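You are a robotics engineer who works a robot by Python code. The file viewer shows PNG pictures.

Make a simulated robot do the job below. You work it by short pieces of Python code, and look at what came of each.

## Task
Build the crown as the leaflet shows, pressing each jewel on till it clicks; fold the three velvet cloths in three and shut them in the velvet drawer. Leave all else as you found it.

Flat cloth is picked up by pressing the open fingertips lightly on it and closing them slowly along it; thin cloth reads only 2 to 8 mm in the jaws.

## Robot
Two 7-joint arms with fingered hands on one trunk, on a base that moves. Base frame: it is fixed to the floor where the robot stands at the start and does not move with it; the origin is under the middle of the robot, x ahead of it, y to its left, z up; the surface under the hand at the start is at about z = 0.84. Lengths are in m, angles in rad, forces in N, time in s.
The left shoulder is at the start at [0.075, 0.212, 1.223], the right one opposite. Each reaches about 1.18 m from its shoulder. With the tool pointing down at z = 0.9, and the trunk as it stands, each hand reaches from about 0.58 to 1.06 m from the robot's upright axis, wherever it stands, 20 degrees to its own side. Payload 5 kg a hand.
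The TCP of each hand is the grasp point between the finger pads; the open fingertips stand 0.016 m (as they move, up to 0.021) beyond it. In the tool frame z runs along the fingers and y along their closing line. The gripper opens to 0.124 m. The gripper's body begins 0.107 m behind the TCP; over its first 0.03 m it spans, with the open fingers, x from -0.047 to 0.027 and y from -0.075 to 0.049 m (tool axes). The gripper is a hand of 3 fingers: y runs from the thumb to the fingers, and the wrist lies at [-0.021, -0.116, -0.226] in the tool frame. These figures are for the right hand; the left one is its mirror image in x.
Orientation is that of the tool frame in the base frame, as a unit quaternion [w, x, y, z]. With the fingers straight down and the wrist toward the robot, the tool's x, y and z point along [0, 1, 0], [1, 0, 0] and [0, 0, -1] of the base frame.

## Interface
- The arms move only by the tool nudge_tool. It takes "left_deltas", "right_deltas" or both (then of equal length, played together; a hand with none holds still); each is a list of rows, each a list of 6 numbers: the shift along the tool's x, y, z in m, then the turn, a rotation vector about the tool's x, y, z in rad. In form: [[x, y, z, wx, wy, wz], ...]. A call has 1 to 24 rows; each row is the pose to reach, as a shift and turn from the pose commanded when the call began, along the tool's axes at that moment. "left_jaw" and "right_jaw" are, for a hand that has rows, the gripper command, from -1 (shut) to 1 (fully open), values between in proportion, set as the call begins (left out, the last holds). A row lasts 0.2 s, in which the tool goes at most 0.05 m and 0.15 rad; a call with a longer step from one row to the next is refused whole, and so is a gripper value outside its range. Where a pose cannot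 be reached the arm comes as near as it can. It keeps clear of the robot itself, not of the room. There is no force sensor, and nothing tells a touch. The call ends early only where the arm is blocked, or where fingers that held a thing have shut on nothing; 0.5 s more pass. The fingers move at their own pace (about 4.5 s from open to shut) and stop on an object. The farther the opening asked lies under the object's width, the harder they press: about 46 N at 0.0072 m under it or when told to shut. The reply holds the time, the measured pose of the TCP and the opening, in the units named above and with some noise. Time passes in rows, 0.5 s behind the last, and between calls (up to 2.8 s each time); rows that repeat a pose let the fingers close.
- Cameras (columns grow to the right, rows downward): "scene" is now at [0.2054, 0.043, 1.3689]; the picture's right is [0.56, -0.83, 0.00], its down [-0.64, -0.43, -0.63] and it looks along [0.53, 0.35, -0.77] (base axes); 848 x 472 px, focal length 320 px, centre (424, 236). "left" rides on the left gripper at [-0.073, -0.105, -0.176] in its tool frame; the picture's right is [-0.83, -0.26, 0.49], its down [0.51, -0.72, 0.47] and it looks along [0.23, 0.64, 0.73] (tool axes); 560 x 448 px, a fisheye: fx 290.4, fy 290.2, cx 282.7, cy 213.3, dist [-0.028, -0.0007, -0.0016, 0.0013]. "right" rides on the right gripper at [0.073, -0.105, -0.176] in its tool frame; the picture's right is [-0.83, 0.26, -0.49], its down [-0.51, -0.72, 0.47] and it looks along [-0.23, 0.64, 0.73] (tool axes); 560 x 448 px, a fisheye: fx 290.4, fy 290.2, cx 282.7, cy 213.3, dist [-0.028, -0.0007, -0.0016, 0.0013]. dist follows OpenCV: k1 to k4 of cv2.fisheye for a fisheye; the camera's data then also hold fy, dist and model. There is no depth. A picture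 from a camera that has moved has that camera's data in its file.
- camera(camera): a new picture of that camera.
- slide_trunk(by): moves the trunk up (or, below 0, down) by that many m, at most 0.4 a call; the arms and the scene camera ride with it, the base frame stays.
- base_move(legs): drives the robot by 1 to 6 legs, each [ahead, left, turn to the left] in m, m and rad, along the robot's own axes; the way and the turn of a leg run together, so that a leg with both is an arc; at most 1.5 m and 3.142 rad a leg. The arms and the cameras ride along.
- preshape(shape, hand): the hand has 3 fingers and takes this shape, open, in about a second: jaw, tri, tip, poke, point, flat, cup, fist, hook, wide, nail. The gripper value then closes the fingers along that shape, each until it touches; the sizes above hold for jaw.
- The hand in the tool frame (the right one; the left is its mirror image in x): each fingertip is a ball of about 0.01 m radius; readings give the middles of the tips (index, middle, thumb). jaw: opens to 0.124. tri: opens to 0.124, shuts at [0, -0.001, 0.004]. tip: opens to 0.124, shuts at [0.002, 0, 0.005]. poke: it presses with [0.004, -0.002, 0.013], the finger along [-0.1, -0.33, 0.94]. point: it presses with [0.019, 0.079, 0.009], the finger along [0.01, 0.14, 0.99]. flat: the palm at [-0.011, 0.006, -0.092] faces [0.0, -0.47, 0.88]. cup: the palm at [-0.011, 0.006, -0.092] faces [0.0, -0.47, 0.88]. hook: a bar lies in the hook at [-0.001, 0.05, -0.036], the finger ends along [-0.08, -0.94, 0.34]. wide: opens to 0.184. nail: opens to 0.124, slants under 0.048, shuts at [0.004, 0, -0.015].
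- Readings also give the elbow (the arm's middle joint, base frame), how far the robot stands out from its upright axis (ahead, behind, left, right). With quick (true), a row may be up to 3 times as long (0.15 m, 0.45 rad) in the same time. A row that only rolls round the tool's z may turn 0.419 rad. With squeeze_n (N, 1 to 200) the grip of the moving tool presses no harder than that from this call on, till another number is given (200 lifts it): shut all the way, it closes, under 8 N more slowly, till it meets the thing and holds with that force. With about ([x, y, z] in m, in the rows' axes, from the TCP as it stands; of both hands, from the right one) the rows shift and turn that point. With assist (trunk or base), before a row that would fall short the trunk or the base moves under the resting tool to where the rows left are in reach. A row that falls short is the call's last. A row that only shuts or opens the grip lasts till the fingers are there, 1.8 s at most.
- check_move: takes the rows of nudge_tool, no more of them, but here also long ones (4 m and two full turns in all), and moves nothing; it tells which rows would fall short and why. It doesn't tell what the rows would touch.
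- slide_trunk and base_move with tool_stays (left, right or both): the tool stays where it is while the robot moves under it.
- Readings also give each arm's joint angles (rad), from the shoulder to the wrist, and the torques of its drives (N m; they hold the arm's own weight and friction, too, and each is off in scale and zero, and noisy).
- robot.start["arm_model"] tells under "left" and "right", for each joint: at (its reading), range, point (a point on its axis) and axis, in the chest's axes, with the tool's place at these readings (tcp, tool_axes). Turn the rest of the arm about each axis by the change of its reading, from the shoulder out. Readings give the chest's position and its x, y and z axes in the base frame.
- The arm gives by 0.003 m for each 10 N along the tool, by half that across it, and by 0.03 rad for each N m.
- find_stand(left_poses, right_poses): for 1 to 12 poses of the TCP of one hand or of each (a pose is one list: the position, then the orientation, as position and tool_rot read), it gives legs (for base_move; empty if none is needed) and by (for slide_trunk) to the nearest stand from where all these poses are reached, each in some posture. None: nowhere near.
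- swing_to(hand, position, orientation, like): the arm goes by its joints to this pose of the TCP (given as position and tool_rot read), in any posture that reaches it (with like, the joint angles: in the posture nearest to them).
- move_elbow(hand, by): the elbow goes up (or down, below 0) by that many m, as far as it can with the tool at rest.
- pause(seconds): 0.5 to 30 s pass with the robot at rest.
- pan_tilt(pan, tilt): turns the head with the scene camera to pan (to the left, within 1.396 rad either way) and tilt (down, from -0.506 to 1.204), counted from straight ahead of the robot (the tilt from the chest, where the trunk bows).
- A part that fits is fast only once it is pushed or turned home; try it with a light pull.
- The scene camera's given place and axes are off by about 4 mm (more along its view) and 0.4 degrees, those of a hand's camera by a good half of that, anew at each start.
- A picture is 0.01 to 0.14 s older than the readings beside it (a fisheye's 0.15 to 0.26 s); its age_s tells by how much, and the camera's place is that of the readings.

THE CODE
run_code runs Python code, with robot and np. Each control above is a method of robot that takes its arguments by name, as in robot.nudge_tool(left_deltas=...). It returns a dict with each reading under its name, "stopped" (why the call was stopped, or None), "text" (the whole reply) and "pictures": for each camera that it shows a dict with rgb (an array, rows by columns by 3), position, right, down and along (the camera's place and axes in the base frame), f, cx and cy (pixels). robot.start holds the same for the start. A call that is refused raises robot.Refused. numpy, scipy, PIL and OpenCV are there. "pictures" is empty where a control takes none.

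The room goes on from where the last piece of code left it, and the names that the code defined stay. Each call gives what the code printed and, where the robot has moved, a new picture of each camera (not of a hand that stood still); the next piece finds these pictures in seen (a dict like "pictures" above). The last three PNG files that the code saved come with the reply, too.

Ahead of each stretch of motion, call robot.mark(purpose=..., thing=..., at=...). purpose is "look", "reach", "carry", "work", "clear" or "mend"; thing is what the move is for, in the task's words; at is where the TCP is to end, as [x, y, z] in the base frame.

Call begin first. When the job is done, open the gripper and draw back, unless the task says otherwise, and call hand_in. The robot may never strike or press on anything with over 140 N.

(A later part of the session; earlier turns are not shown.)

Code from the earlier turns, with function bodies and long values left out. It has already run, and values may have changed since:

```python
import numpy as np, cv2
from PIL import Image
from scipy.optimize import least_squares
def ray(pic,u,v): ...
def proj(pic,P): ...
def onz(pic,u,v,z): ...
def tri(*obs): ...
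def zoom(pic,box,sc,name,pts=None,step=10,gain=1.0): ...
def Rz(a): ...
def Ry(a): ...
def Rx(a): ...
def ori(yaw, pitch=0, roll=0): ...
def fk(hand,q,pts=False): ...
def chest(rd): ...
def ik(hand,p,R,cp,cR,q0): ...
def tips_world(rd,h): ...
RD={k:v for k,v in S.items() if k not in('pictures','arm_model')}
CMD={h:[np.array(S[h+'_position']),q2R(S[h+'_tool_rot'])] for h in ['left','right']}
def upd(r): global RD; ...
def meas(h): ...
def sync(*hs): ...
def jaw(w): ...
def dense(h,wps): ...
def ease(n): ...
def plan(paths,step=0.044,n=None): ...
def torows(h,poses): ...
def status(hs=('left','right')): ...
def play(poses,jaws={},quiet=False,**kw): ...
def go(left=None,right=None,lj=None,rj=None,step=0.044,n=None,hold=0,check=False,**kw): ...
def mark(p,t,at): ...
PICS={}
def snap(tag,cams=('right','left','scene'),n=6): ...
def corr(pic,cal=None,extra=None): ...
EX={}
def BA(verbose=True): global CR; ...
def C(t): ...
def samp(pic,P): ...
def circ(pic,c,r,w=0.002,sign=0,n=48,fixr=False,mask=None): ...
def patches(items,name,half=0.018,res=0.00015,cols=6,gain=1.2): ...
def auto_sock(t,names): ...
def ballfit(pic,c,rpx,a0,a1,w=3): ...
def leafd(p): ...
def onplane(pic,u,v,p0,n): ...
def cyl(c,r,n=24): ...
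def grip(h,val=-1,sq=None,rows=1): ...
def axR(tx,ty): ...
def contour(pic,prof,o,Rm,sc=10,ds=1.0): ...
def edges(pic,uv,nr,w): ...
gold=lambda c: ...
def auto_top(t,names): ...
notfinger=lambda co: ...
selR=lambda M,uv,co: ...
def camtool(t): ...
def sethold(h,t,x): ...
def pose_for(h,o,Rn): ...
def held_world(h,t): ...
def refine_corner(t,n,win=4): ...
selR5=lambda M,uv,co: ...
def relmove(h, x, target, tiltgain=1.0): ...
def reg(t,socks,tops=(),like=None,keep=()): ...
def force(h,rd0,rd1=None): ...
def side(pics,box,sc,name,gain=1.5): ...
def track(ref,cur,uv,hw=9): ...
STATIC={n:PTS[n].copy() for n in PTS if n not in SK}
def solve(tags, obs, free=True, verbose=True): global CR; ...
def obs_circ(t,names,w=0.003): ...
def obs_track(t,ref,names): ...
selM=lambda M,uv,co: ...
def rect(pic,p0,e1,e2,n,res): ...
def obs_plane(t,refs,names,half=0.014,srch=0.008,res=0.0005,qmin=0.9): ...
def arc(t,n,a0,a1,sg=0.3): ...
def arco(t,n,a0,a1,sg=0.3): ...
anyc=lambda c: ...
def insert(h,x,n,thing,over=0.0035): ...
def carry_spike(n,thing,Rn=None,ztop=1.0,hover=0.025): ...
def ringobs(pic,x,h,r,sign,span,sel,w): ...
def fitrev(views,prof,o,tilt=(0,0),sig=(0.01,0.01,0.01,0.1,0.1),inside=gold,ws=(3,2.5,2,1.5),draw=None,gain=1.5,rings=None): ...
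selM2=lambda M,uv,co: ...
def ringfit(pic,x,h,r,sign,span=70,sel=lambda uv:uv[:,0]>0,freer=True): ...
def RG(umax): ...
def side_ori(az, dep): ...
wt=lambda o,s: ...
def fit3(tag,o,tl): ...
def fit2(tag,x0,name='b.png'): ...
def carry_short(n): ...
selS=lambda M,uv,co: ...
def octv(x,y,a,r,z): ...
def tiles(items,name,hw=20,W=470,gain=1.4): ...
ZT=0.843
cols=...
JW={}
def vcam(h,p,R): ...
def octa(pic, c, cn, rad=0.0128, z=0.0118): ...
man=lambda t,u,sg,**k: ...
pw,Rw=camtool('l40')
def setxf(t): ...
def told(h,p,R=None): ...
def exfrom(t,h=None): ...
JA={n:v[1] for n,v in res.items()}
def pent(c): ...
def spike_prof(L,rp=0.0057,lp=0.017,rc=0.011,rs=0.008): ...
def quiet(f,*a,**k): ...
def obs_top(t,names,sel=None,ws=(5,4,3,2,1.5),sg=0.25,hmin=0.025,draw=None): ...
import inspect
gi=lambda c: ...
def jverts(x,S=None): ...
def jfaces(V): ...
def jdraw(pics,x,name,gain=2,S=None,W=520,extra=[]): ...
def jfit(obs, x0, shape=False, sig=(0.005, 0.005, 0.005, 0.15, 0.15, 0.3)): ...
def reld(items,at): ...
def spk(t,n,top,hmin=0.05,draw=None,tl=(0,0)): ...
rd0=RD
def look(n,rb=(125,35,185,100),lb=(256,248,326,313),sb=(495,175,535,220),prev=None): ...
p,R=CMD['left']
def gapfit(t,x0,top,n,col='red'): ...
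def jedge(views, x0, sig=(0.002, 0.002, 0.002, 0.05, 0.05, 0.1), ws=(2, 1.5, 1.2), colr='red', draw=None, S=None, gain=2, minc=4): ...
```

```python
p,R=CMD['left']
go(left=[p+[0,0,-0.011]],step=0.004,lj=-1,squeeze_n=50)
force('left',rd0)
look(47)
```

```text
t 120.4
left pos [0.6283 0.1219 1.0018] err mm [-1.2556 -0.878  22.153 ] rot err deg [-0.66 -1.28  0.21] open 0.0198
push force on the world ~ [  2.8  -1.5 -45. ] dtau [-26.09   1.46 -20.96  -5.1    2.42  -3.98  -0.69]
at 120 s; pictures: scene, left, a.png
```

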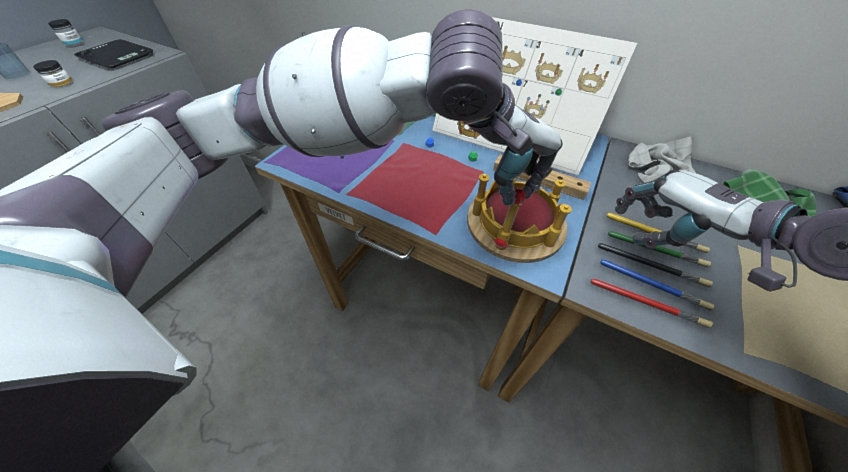

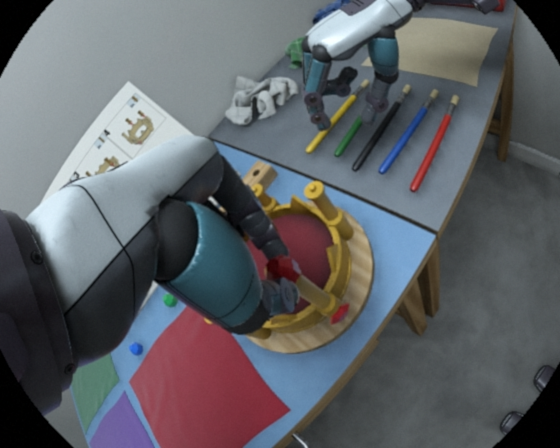

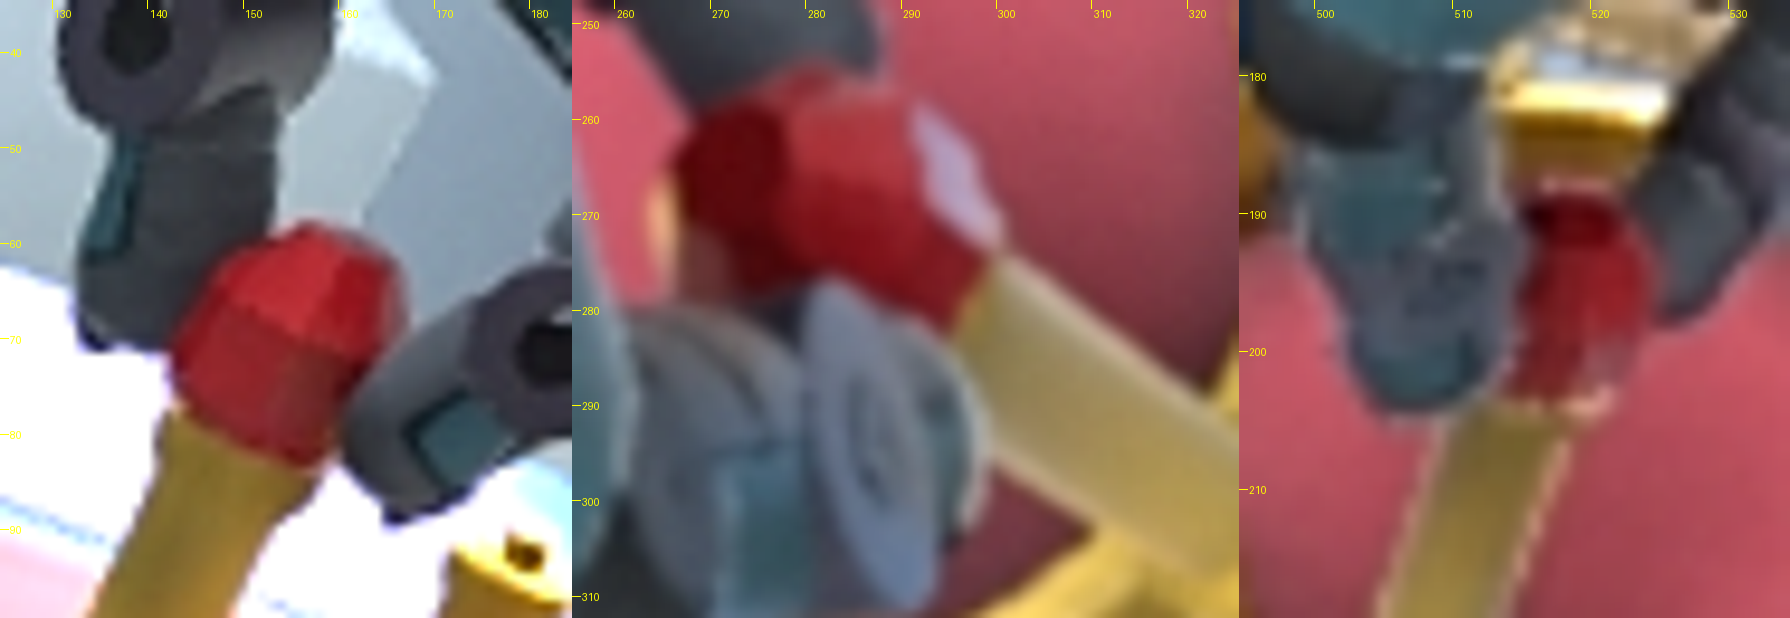

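```python
side([r45,r46,r47],(132,50,172,95),14,'a.png',gain=1.6)
def gap(t,n,top0,tl=(0,0),dz=0.003,colr='red',yaw=-4):
    top=spk(t,n,top0,tl=tl,hmin=0.04)
    xx=jedge([C(t)],np.r_[top[0],top[1],top[2]+dz,0,0,np.radians(yaw)],sig=(.002,1e-4,.002,.02,.05,.1),draw='b.png',colr=colr)
    print(t,'top',top,'gap',(xx[:3]-top)*1000)
gap('r47','F',[0.629,0.130,0.981],np.radians([1,0]))
```

```text
fit o [0.6291 0.1357 0.892 ] tilt deg [0.08 0.27] sd mm/deg [0.5  2.94 0.68 1.34 0.35] n [77] med 0.1
jewel [0.6288 0.1356 0.9825] tilt,yaw [ 0.2  1.7 -4.9] n [89] med 0.31
r47 top [0.6295 0.1356 0.978 ] gap [-0.6559 -0.0089  4.4766]
at 120 s; pictures: a.png, b.png
```

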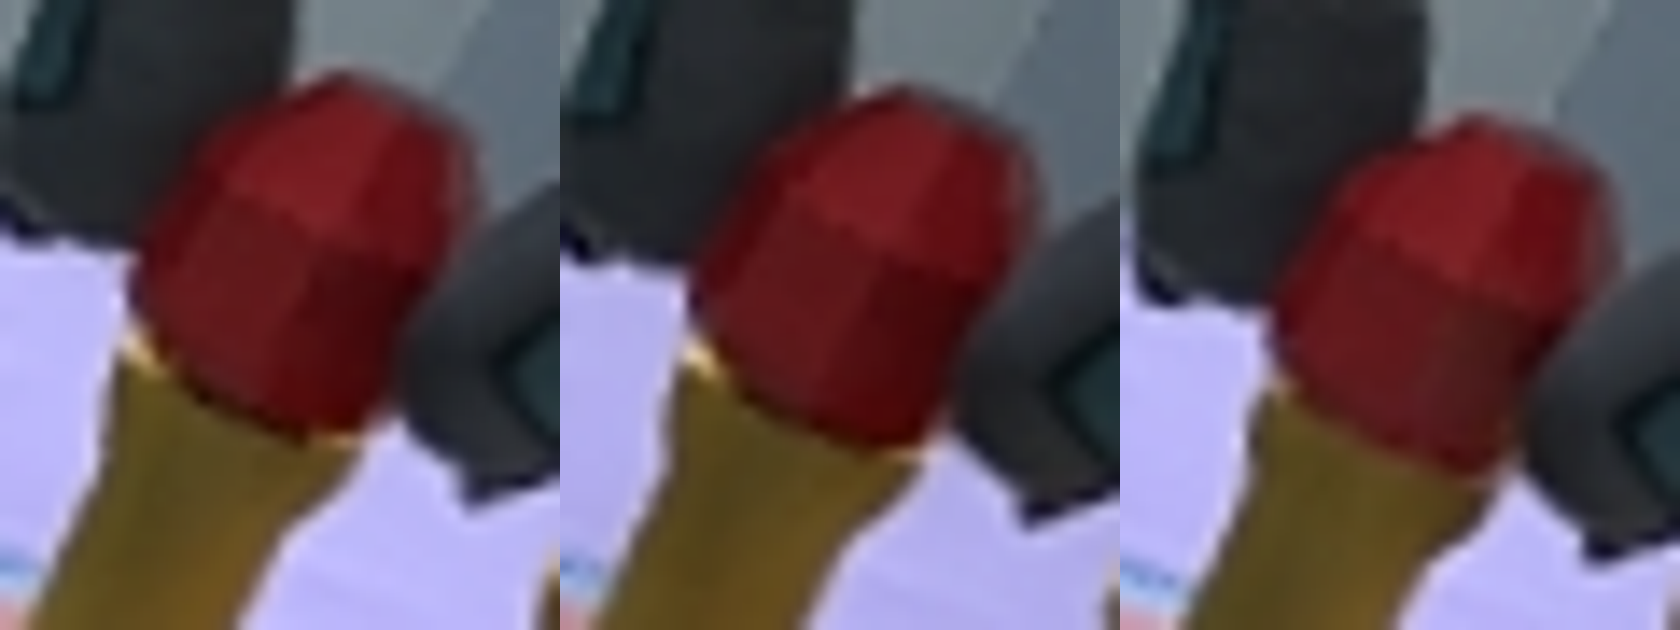

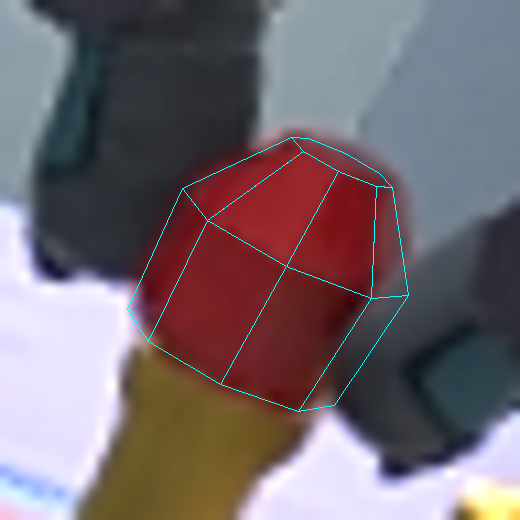

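```python
def trk(ref,cur,uv,hw=9):
    a=ref['rgb'].astype(np.float32); b=cur['rgb'].astype(np.float32)
    from scipy.ndimage import map_coordinates as mc
    gy,gx=np.mgrid[-hw:hw+.1:.5,-hw:hw+.1:.5]; m=gx**2+gy**2<=hw**2; gx,gy=gx[m],gy[m]
    S=lambda I,p:np.concatenate([mc(I[...,k],[p[1]+gy,p[0]+gx],order=1) for k in range(3)])
    T=S(a,uv); T=(T-T.mean())/T.std()
    def f(p):
        v=S(b,p); return (v-v.mean())/v.std()-T
    best=min(((np.sum(f(np.array(uv)+[i,j])**2),i,j) for i in range(-8,9) for j in range(-8,9)))
    s=least_squares(f,np.array(uv,float)+best[1:],diff_step=1e-3); return s.x-uv,1-s.cost/len(T)
for nm,uv,hw in (('jewel',(157,64),9),('neck',(146,87),9),('collar',(122,141),10),('badge',(104,160),10),('TL',(177,93),8),('TR',(199,151),12)):
    print(nm,[(t,*[np.round(v,2) for v in trk(r45,PICS[t],np.array(uv,float),hw)]) for t in ['r44','r46','r47']])
side([r44,r45,r47],(90,45,180,190),6,'a.png',gain=1.6)
```

```text
jewel [('r44', array([ 1.27, -6.72]), np.float32(0.99)), ('r46', array([0.06, 0.9 ]), np.float32(1.0)), ('r47', array([1.28, 3.01]), np.float32(0.99))]
neck [('r44', array([-0.69, -0.73]), np.float32(0.99)), ('r46', array([0.17, 0.65]), np.float32(1.0)), ('r47', array([1.66, 2.18]), np.float32(0.99))]
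collar [('r44', array([-0.39, -0.3 ]), np.float32(0.99)), ('r46', array([0.44, 0.75]), np.float32(0.99)), ('r47', array([1.19, 1.56]), np.float32(0.99))]
badge [('r44', array([-0.74, -0.27]), np.float32(0.99)), ('r46', array([0.65, 0.4 ]), np.float32(0.99)), ('r47', array([1.2 , 1.22]), np.float32(0.99))]
TL [('r44', array([-0.46, -0.3 ]), np.float32(0.99)), ('r46', array([0.51, 0.68]), np.float32(0.99)), ('r47', array([0.92, 1.35]), np.float32(0.99))]
TR [('r44', array([-0.86, -0.38]), np.float32(0.99)), ('r46', array([0.6 , 0.91]), np.float32(0.99)), ('r47', array([1.19, 1.87]), np.float32(0.99))]
at 120 s; pictures: a.png
```

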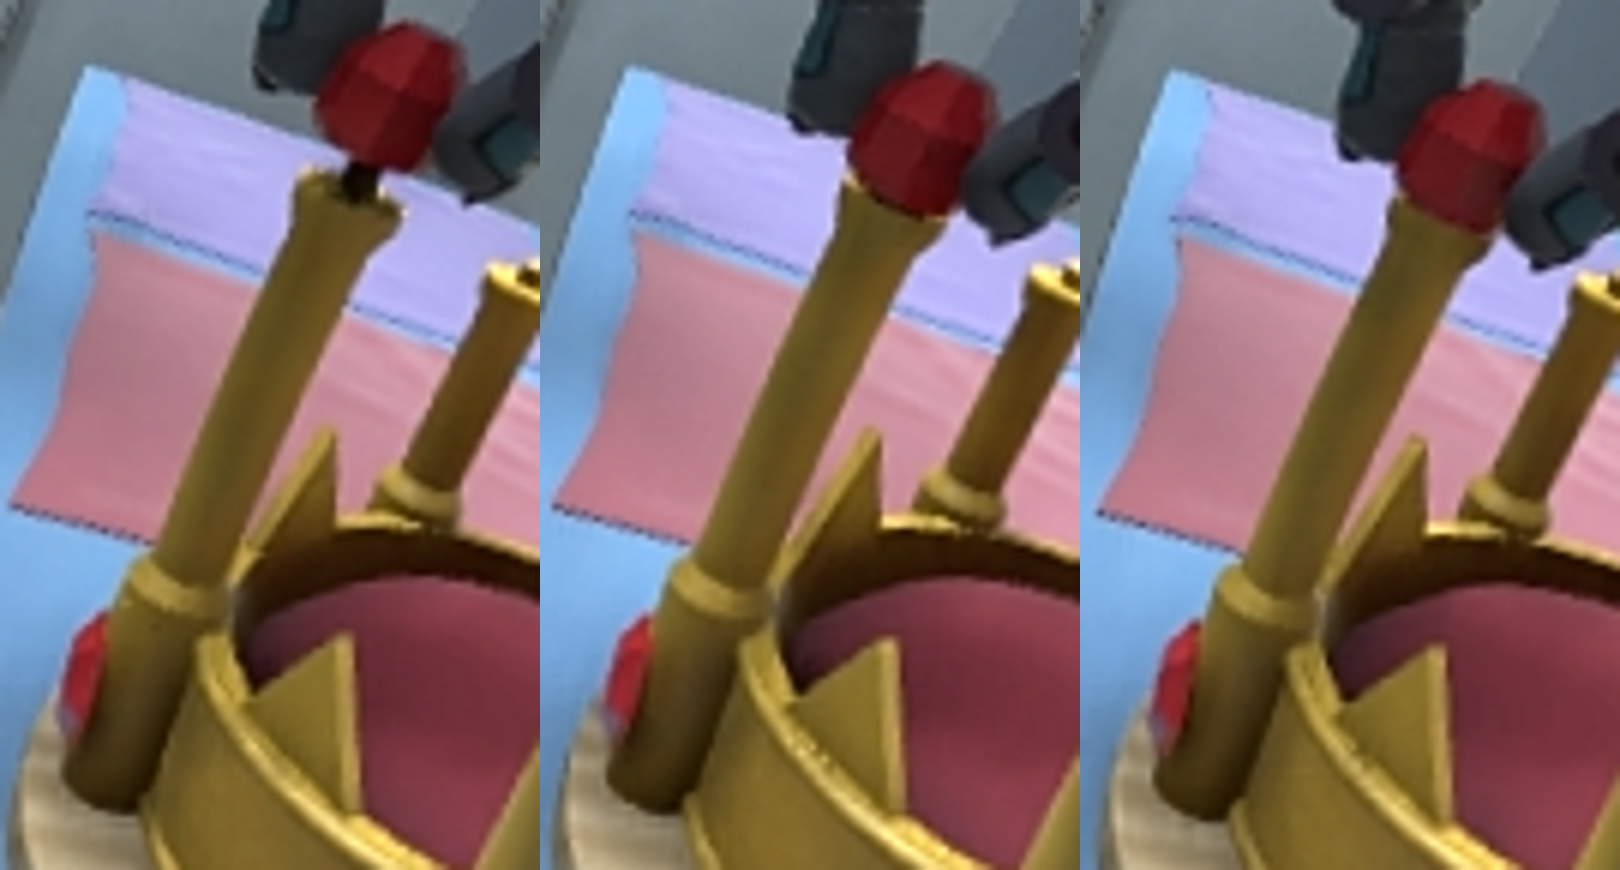

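```python
p,R=CMD['left']; zc=1.0045
go(left=[[p[0],p[1],zc+0.004]],step=0.009,lj=-1,squeeze_n=25)
force('left',rd0)
look(48)
for nm,uv,hw in (('jewel',(157,64),9),('neck',(146,87),9),('collar',(122,141),10),('badge',(104,160),10),('TL',(177,93),8)):
    print(nm,[(t,*[np.round(v,2) for v in trk(r45,PICS[t],np.array(uv,float),hw)]) for t in ['r48']])
side([r45,r47,r48],(90,45,180,190),6,'b.png',gain=1.6)
```

```text
t 121.9
left pos [0.6296 0.1225 1.0087] err mm [ 0.0444 -0.278   0.2   ] rot err deg [-0.24 -0.21  0.12] open 0.0144
push force on the world ~ [-0.1  0.1 -0.3] dtau [-0.57 -0.69  0.4  -0.67  0.24 -0.11 -0.11]
jewel [('r48', array([-1.31, -4.81]), np.float32(0.81))]
neck [('r48', array([ 0.97, -4.01]), np.float32(0.99))]
collar [('r48', array([ 0.86, -4.46]), np.float32(0.96))]
badge [('r48', array([-0.39, -0.39]), np.float32(0.99))]
TL [('r48', array([-0.08,  0.03]), np.float32(0.99))]
at 123 s; pictures: scene, right, left, a.png, b.png
```

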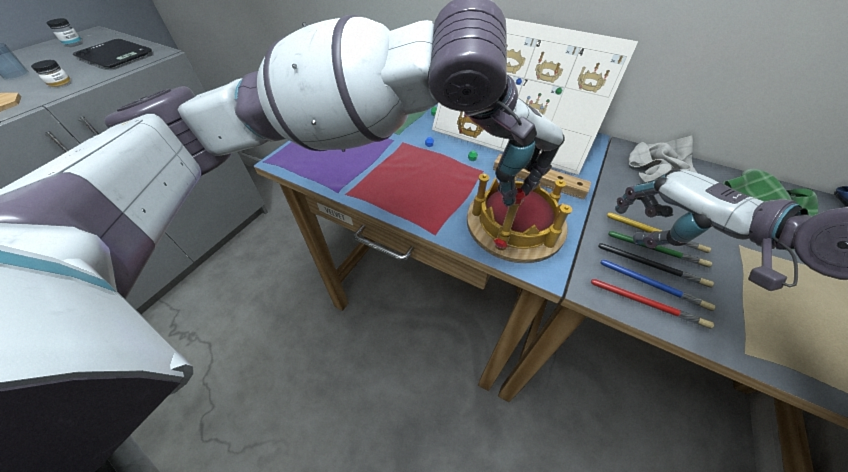

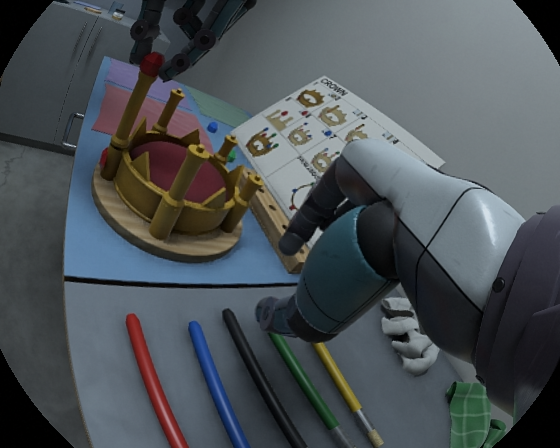

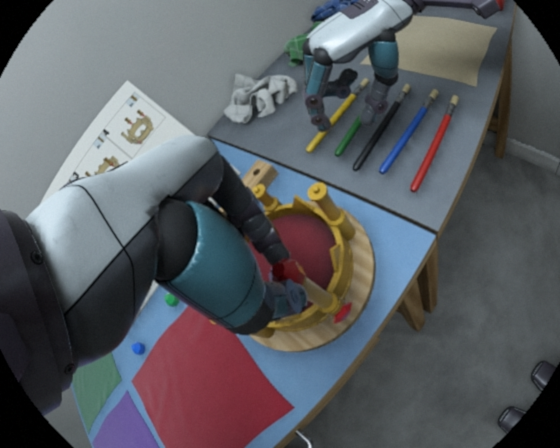

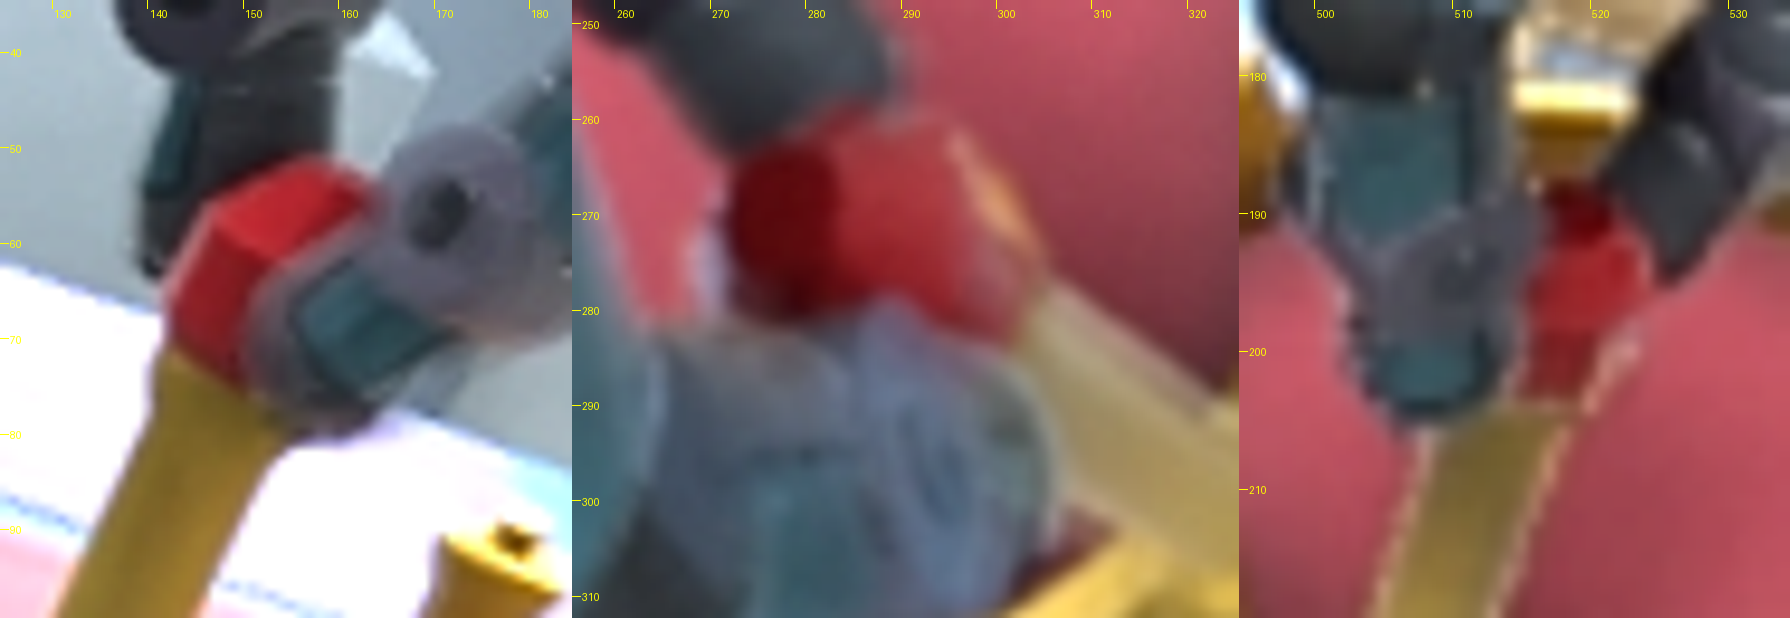

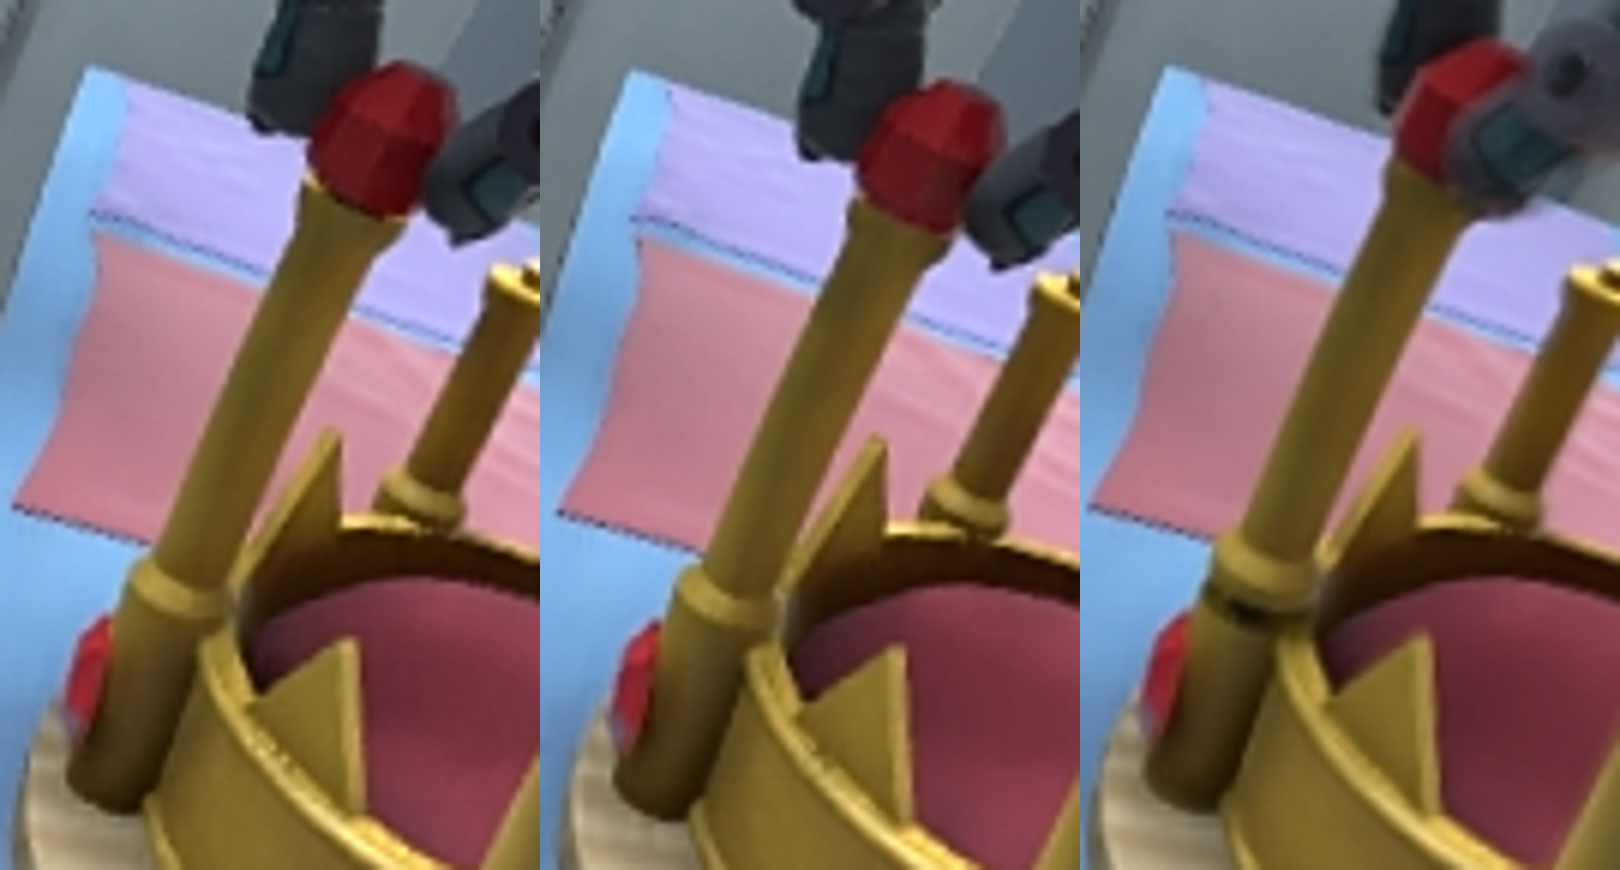

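```python
look(49)
side([r47,r48,r49],(90,45,180,190),6,'b.png',gain=1.6)
print({k:v for k,v in seen['left'].items() if k!='rgb'})
print(RD['left_fingertips'],RD['left_opening'])
```

```text
{'position': array([0.5042, 0.1052, 1.1848]), 'right': array([-0.6067, -0.6274, -0.4883]), 'down': array([-0.4214,  0.7746, -0.4716]), 'along': array([ 0.6741, -0.0804, -0.7343]), 'f': 290.4, 'cx': 282.7, 'cy': 213.3, 'fy': 290.2, 'dist': array([-0.028 , -0.0007, -0.0016,  0.0013]), 'model': 'fisheye', 'age_s': 0.178}
[[-0.0192, 0.013, 0.0048], [0.0128, -0.0038, -0.071], [0.0094, -0.0128, 0.0009]] 0.0144
at 123 s; pictures: a.png, b.png
```

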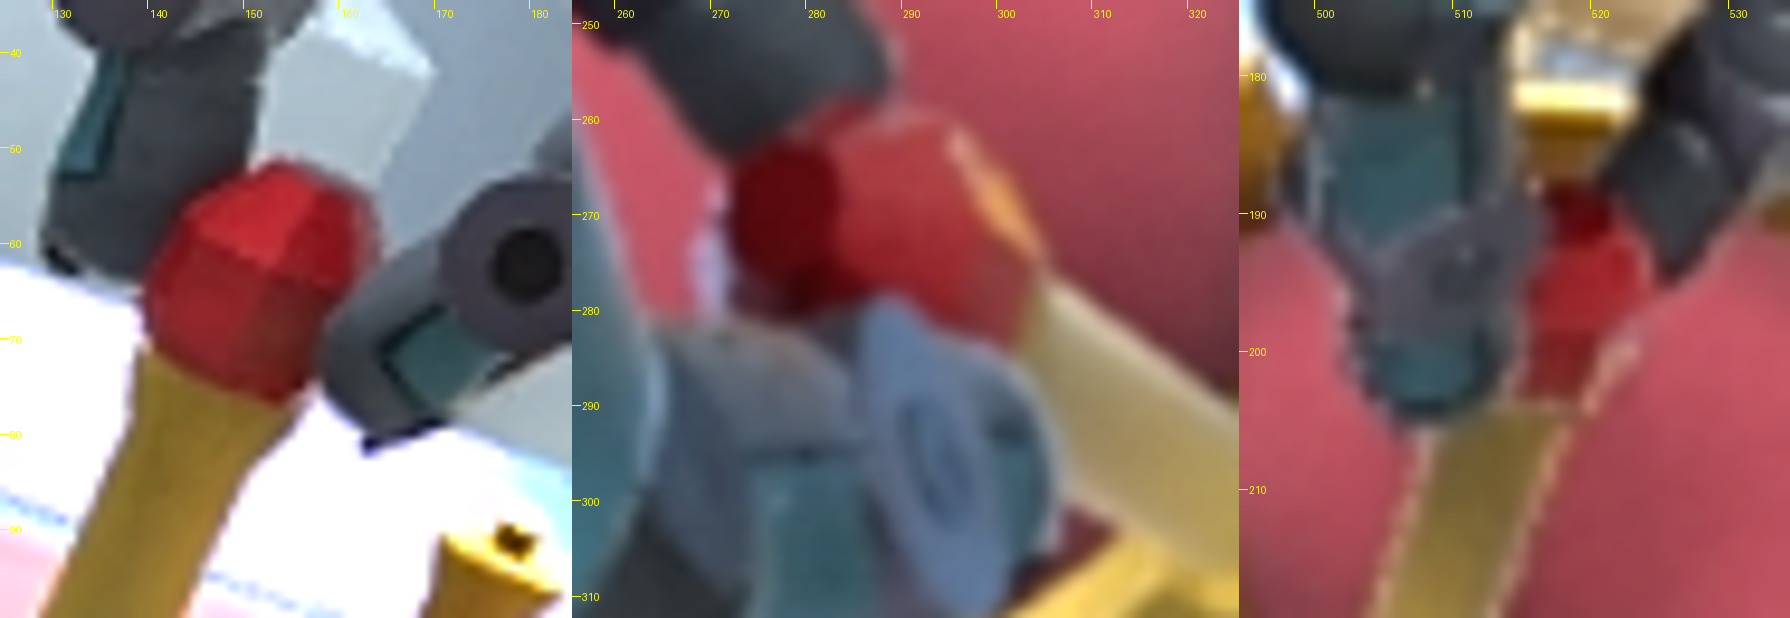

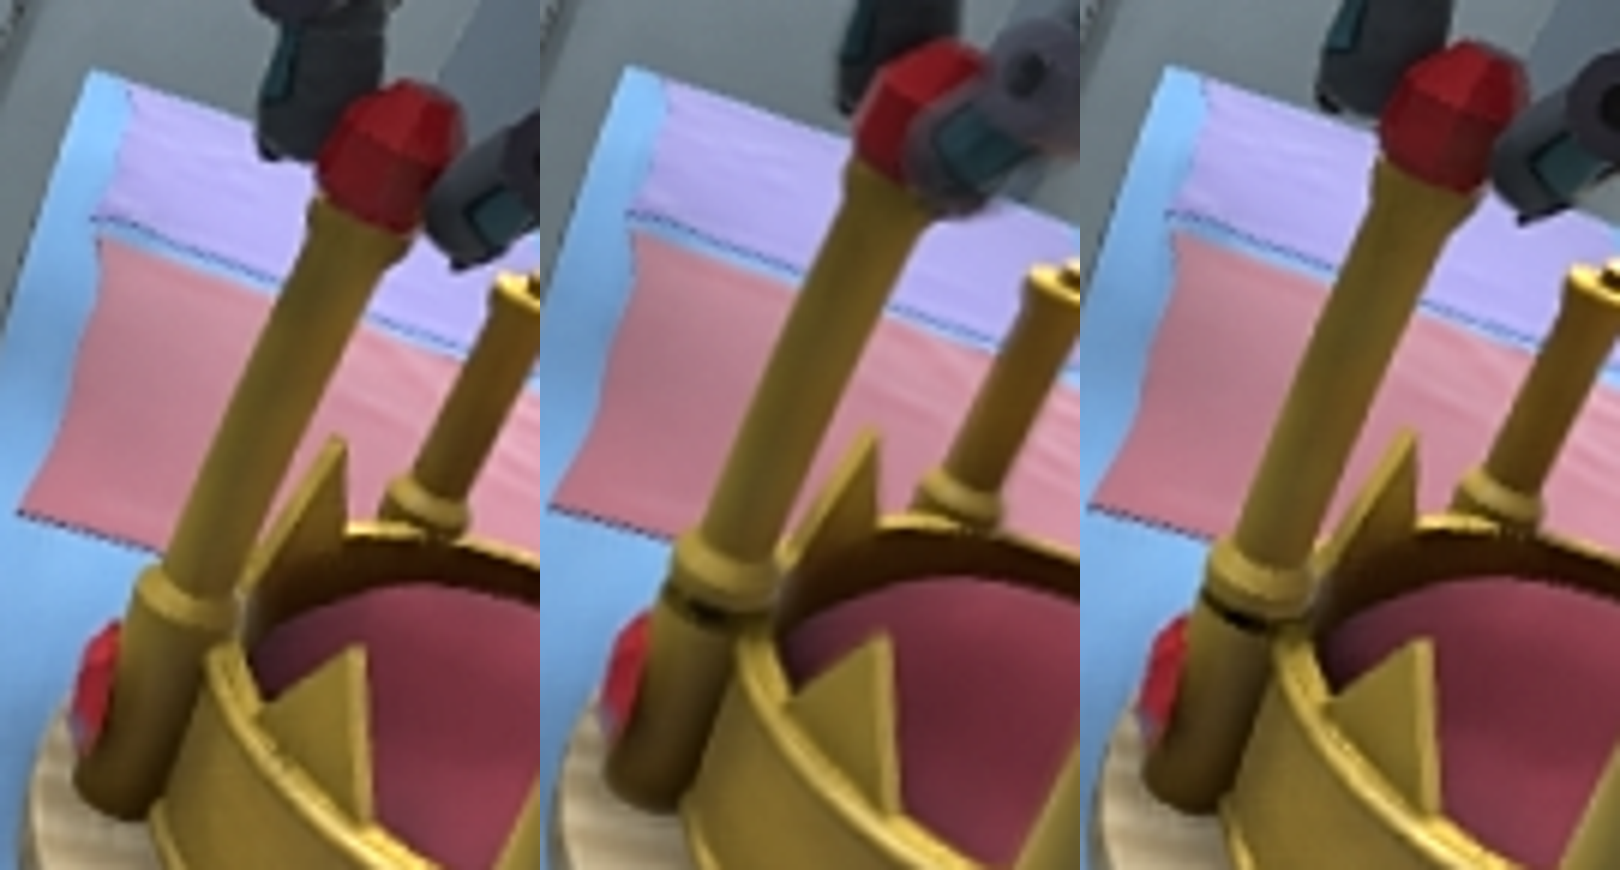

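```python
print(JW,JA)
p,R=CMD['left']
mark('work','red jewel',[0.6284,0.130,0.998])
go(left=[p+[0,0,-0.007]],step=0.005)
force('left',rd0)
mark('clear','red jewel',[0.6284,0.130,1.0])
p,R=CMD['left']
play({'left':[(p+[0,0,0.002],R)]},{'left':jaw(0.043)})
print(RD['left_fingertips'])
look(50)
side([r47,r49,r50],(90,45,180,190),6,'b.png',gain=1.6)
```

```text
{'red': array([0.8694, 0.501 , 0.843 ]), 'blue1': array([0.8575, 0.4539, 0.843 ]), 'green1': array([0.8681, 0.3235, 0.843 ])} {'red': np.float64(0.0), 'blue1': np.float64(1.5000000000000002), 'green1': np.float64(31.5)}
t 123.5
left pos [0.6299 0.1227 1.0042] err mm [ 0.3444 -0.078   2.7   ] rot err deg [-0.24 -0.21  0.12] open 0.0152
push force on the world ~ [ 1.5 -0.4 -5.8] dtau [-2.56  0.36 -2.62 -1.37  0.2  -0.32 -0.18]
t 124.2
left pos [0.6295 0.123  1.004 ] err mm [-0.0556  0.222   0.5   ] rot err deg [-0.11  0.01  0.11] open 0.019
[[-0.0018, 0.0209, 0.0062], [0.0128, -0.0038, -0.071], [-0.0022, -0.021, 0.0044]]
at 125 s; pictures: scene, left, a.png, b.png
```

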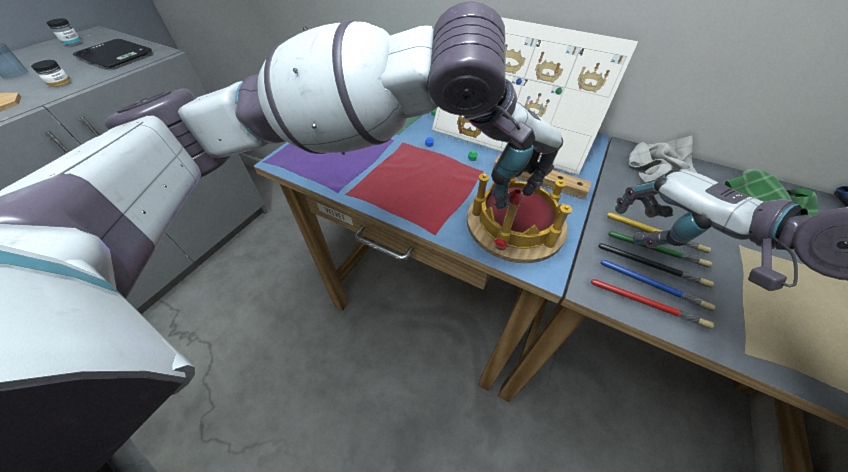

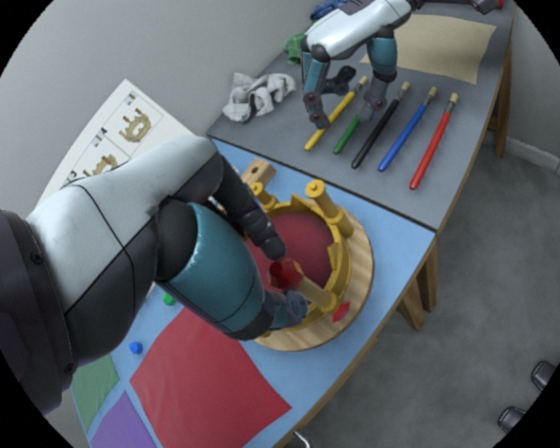

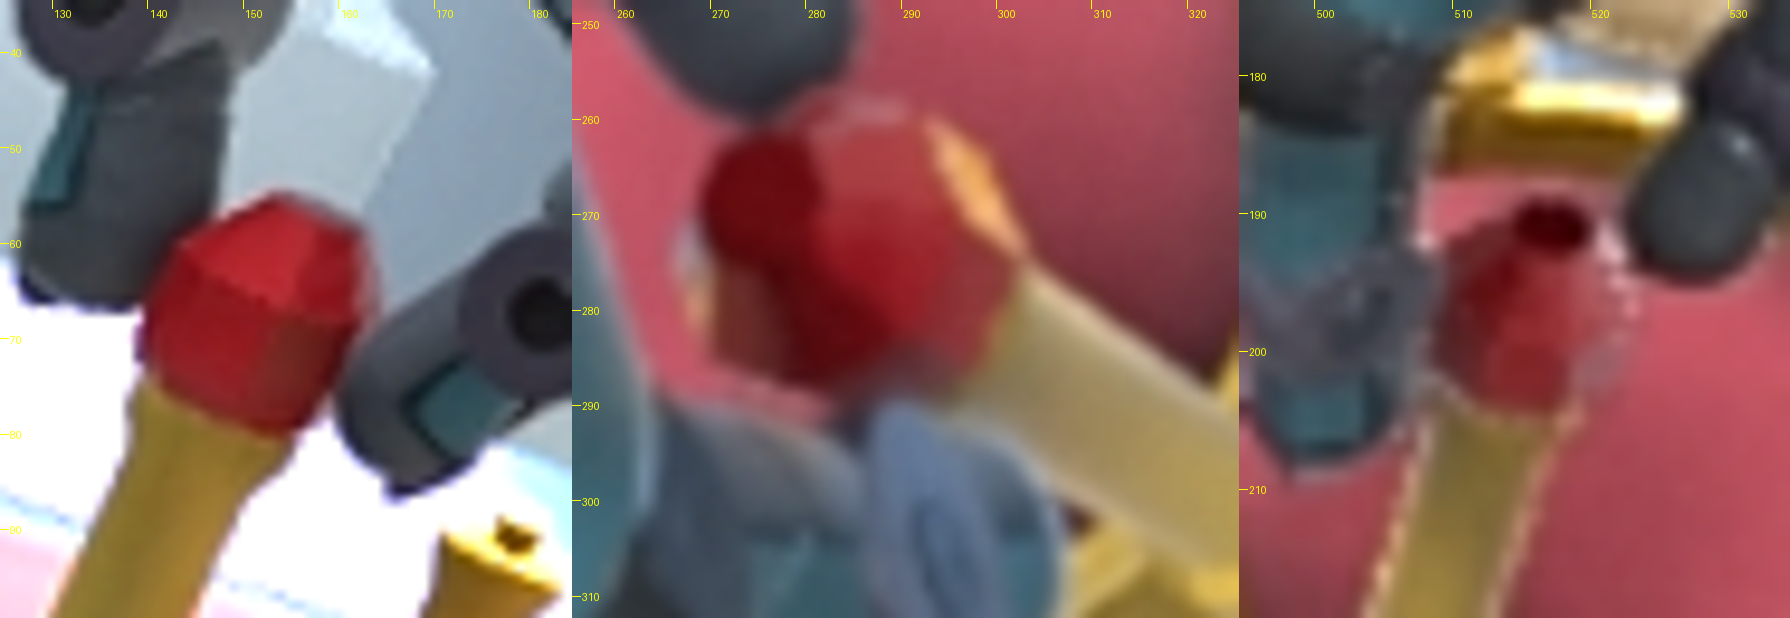

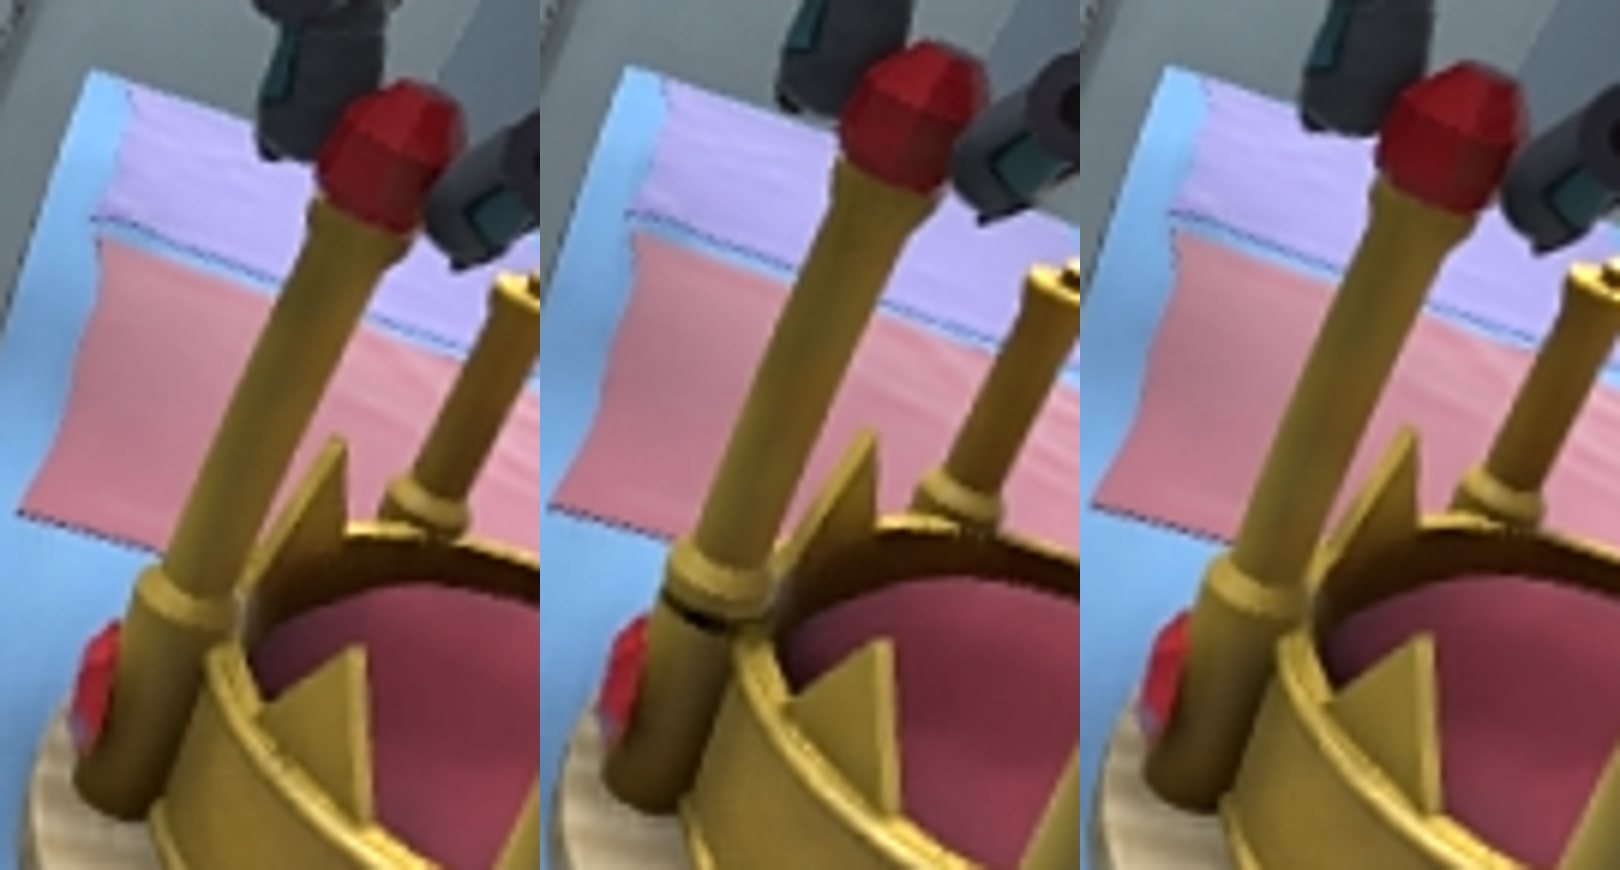

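```python
setxf('l42')
b=JW['blue1']; RB=ori(-21)
mark('reach','blue jewel',[b[0],b[1],0.86])
p,R=CMD['left']
wp=[p+[0.002,0.003,0.04],told('left',[0.70,0.25,1.035],ori(-24)),told('left',[b[0]-0.02,b[1]-0.03,0.95],RB),told('left',[b[0],b[1],0.89],RB)]
go(left=wp,check=True)
go(left=wp,lj=jaw(0.042))
snap(51); exfrom('l51')
zoom(l51,(230,220,370,350),7,'a.png',pts=[proj(C('l51'),b+[0,0,0.0218])],gain=1.3)
```

```text
13 rows: every row is in reach
left fingertips at the last pose, as now bent (base frame): [[0.891, 0.423, 0.888], [0.864, 0.45, 0.957], [0.833, 0.447, 0.889]]
t 127.8
left pos [0.8631 0.4355 0.8923] err mm [-0.2315 -0.4826 -0.5845] rot err deg [-0.27  0.03 -0.07] open 0.0395
at 128 s; pictures: scene, left, a.png
```

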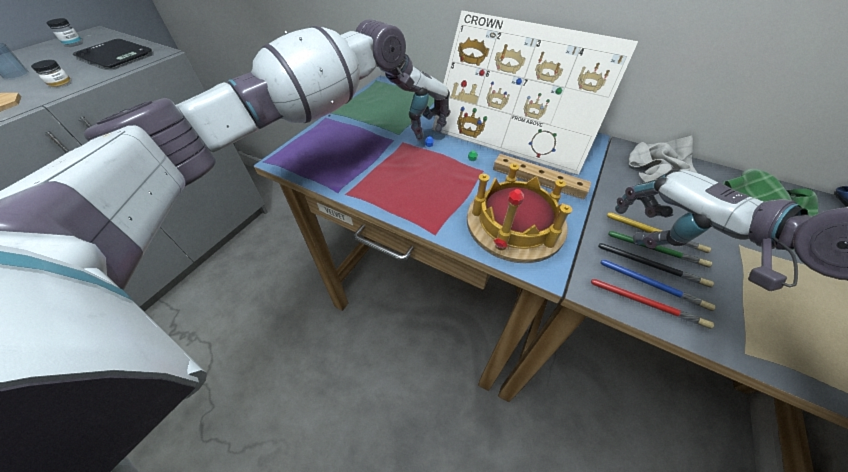

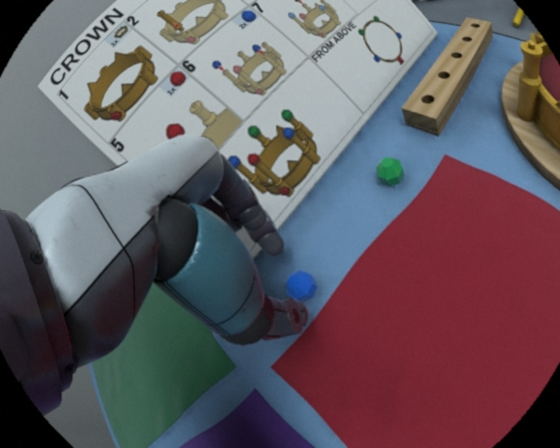

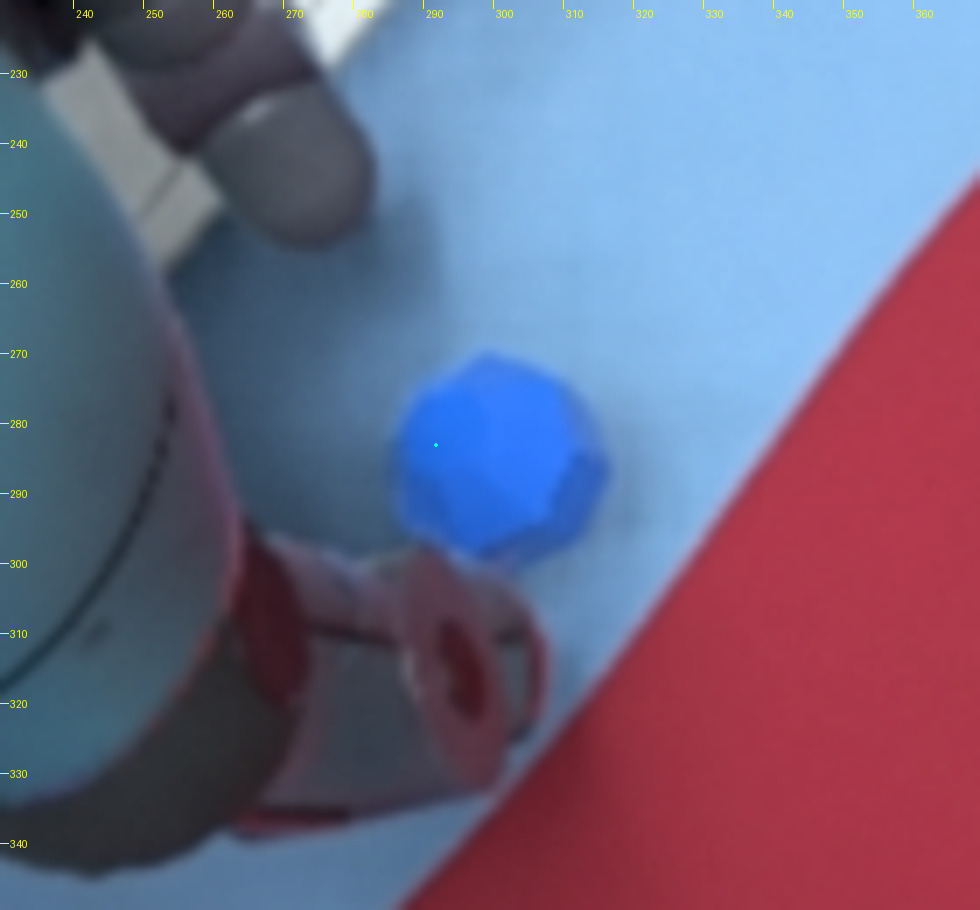

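```python
print({n:proj(C('l51'),STATIC[n]).round(1).tolist() for n in ['c1','c3','h1','h2','h3','h4','h5','lbl']})
ob=obs_circ('l51',['h1','h2','h3'])+obs_track('l51','l42',['c1','c3'])
print(ob)
solve(['l51'],ob,free=False)
xb=jedge([C('l51')],np.r_[onz(C('l51'),(293.5,281.5),ZT+0.0219)[:2],ZT,0,0,0.03],sig=(.003,.003,1e-4,1e-4,1e-4,.2),colr='blue',draw='a.png',gain=1.3,minc=2)
pw,Rw=camtool('l51'); print(pw,Rw.round(3),'jewel in tool',Rw.T@(xb[:3]-pw))
pw2,Rw2=camtool('l42'); print('l42',pw2,PICS['l42']['rd']['left_position'])
```

```text
{'c1': [444.2, 154.5], 'c3': [270.9, 369.7], 'h1': [427.5, 99.4], 'h2': [443.7, 75.0], 'h3': [457.1, 55.1], 'h4': [467.1, 38.5], 'h5': [475.7, 25.0], 'lbl': [242.8, 269.9]}
skip l51 c1 0
skip l51 c3 0
[('l51', 'h1', array([427.3598,  98.7646]), 0.35), ('l51', 'h2', array([443.4099,  74.6644]), 0.35), ('l51', 'h3', array([456.1437,  54.8098]), 0.35)]
crown moved [0. 0. 0.] ex {'l51': [-6.7, 17.1, -1.5, 3.8, -4.0, 22.9]}
res []
Traceback (most recent call last):
  File "code102", line 6, in <module>
    xb=jedge([C('l51')],np.r_[onz(C('l51'),(293.5,281.5),ZT+0.0219)[:2],ZT,0,0,0.03],sig=(.003,.003,1e-4,1e-4,1e-4,.2),colr='blue',draw='a.png',gain=1.3,minc=2)
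                              ~~~^^^^^^^^^^^^^^^^^^^^^^^^^^^^^^^^^^
TypeError: onz() missing 1 required positional argument: 'z'
at 128 s; pictures: none, as the robot has not moved
```

```python
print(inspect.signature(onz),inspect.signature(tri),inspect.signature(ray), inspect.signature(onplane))
ob+=[('l51','c1',np.array([445.5,154.5]),0.7),('l51','c3',np.array([271.5,367.5]),0.7)]
solve(['l51'],ob,free=False)
xb=jedge([C('l51')],np.r_[onz(C('l51'),293.5,281.5,ZT+0.0219)[:2],ZT,0,0,0.03],sig=(.003,.003,1e-4,1e-4,1e-4,.2),colr='blue',draw='a.png',gain=1.3,minc=2)
pw,Rw=camtool('l51'); print(pw,Rw.round(3),'jewel in tool',Rw.T@(xb[:3]-pw))
pw2,Rw2=camtool('l42'); print('l42',pw2,PICS['l42']['rd']['left_position'])
```

```text
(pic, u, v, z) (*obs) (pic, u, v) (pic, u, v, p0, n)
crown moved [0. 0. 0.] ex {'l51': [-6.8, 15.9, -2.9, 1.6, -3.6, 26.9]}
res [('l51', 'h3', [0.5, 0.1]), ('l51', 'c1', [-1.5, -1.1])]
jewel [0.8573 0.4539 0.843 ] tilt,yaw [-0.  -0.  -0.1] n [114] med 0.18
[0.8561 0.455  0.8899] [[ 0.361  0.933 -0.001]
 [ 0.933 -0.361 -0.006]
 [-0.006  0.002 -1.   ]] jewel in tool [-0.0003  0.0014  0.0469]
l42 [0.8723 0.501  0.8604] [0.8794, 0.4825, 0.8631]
at 128 s; pictures: a.png
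```

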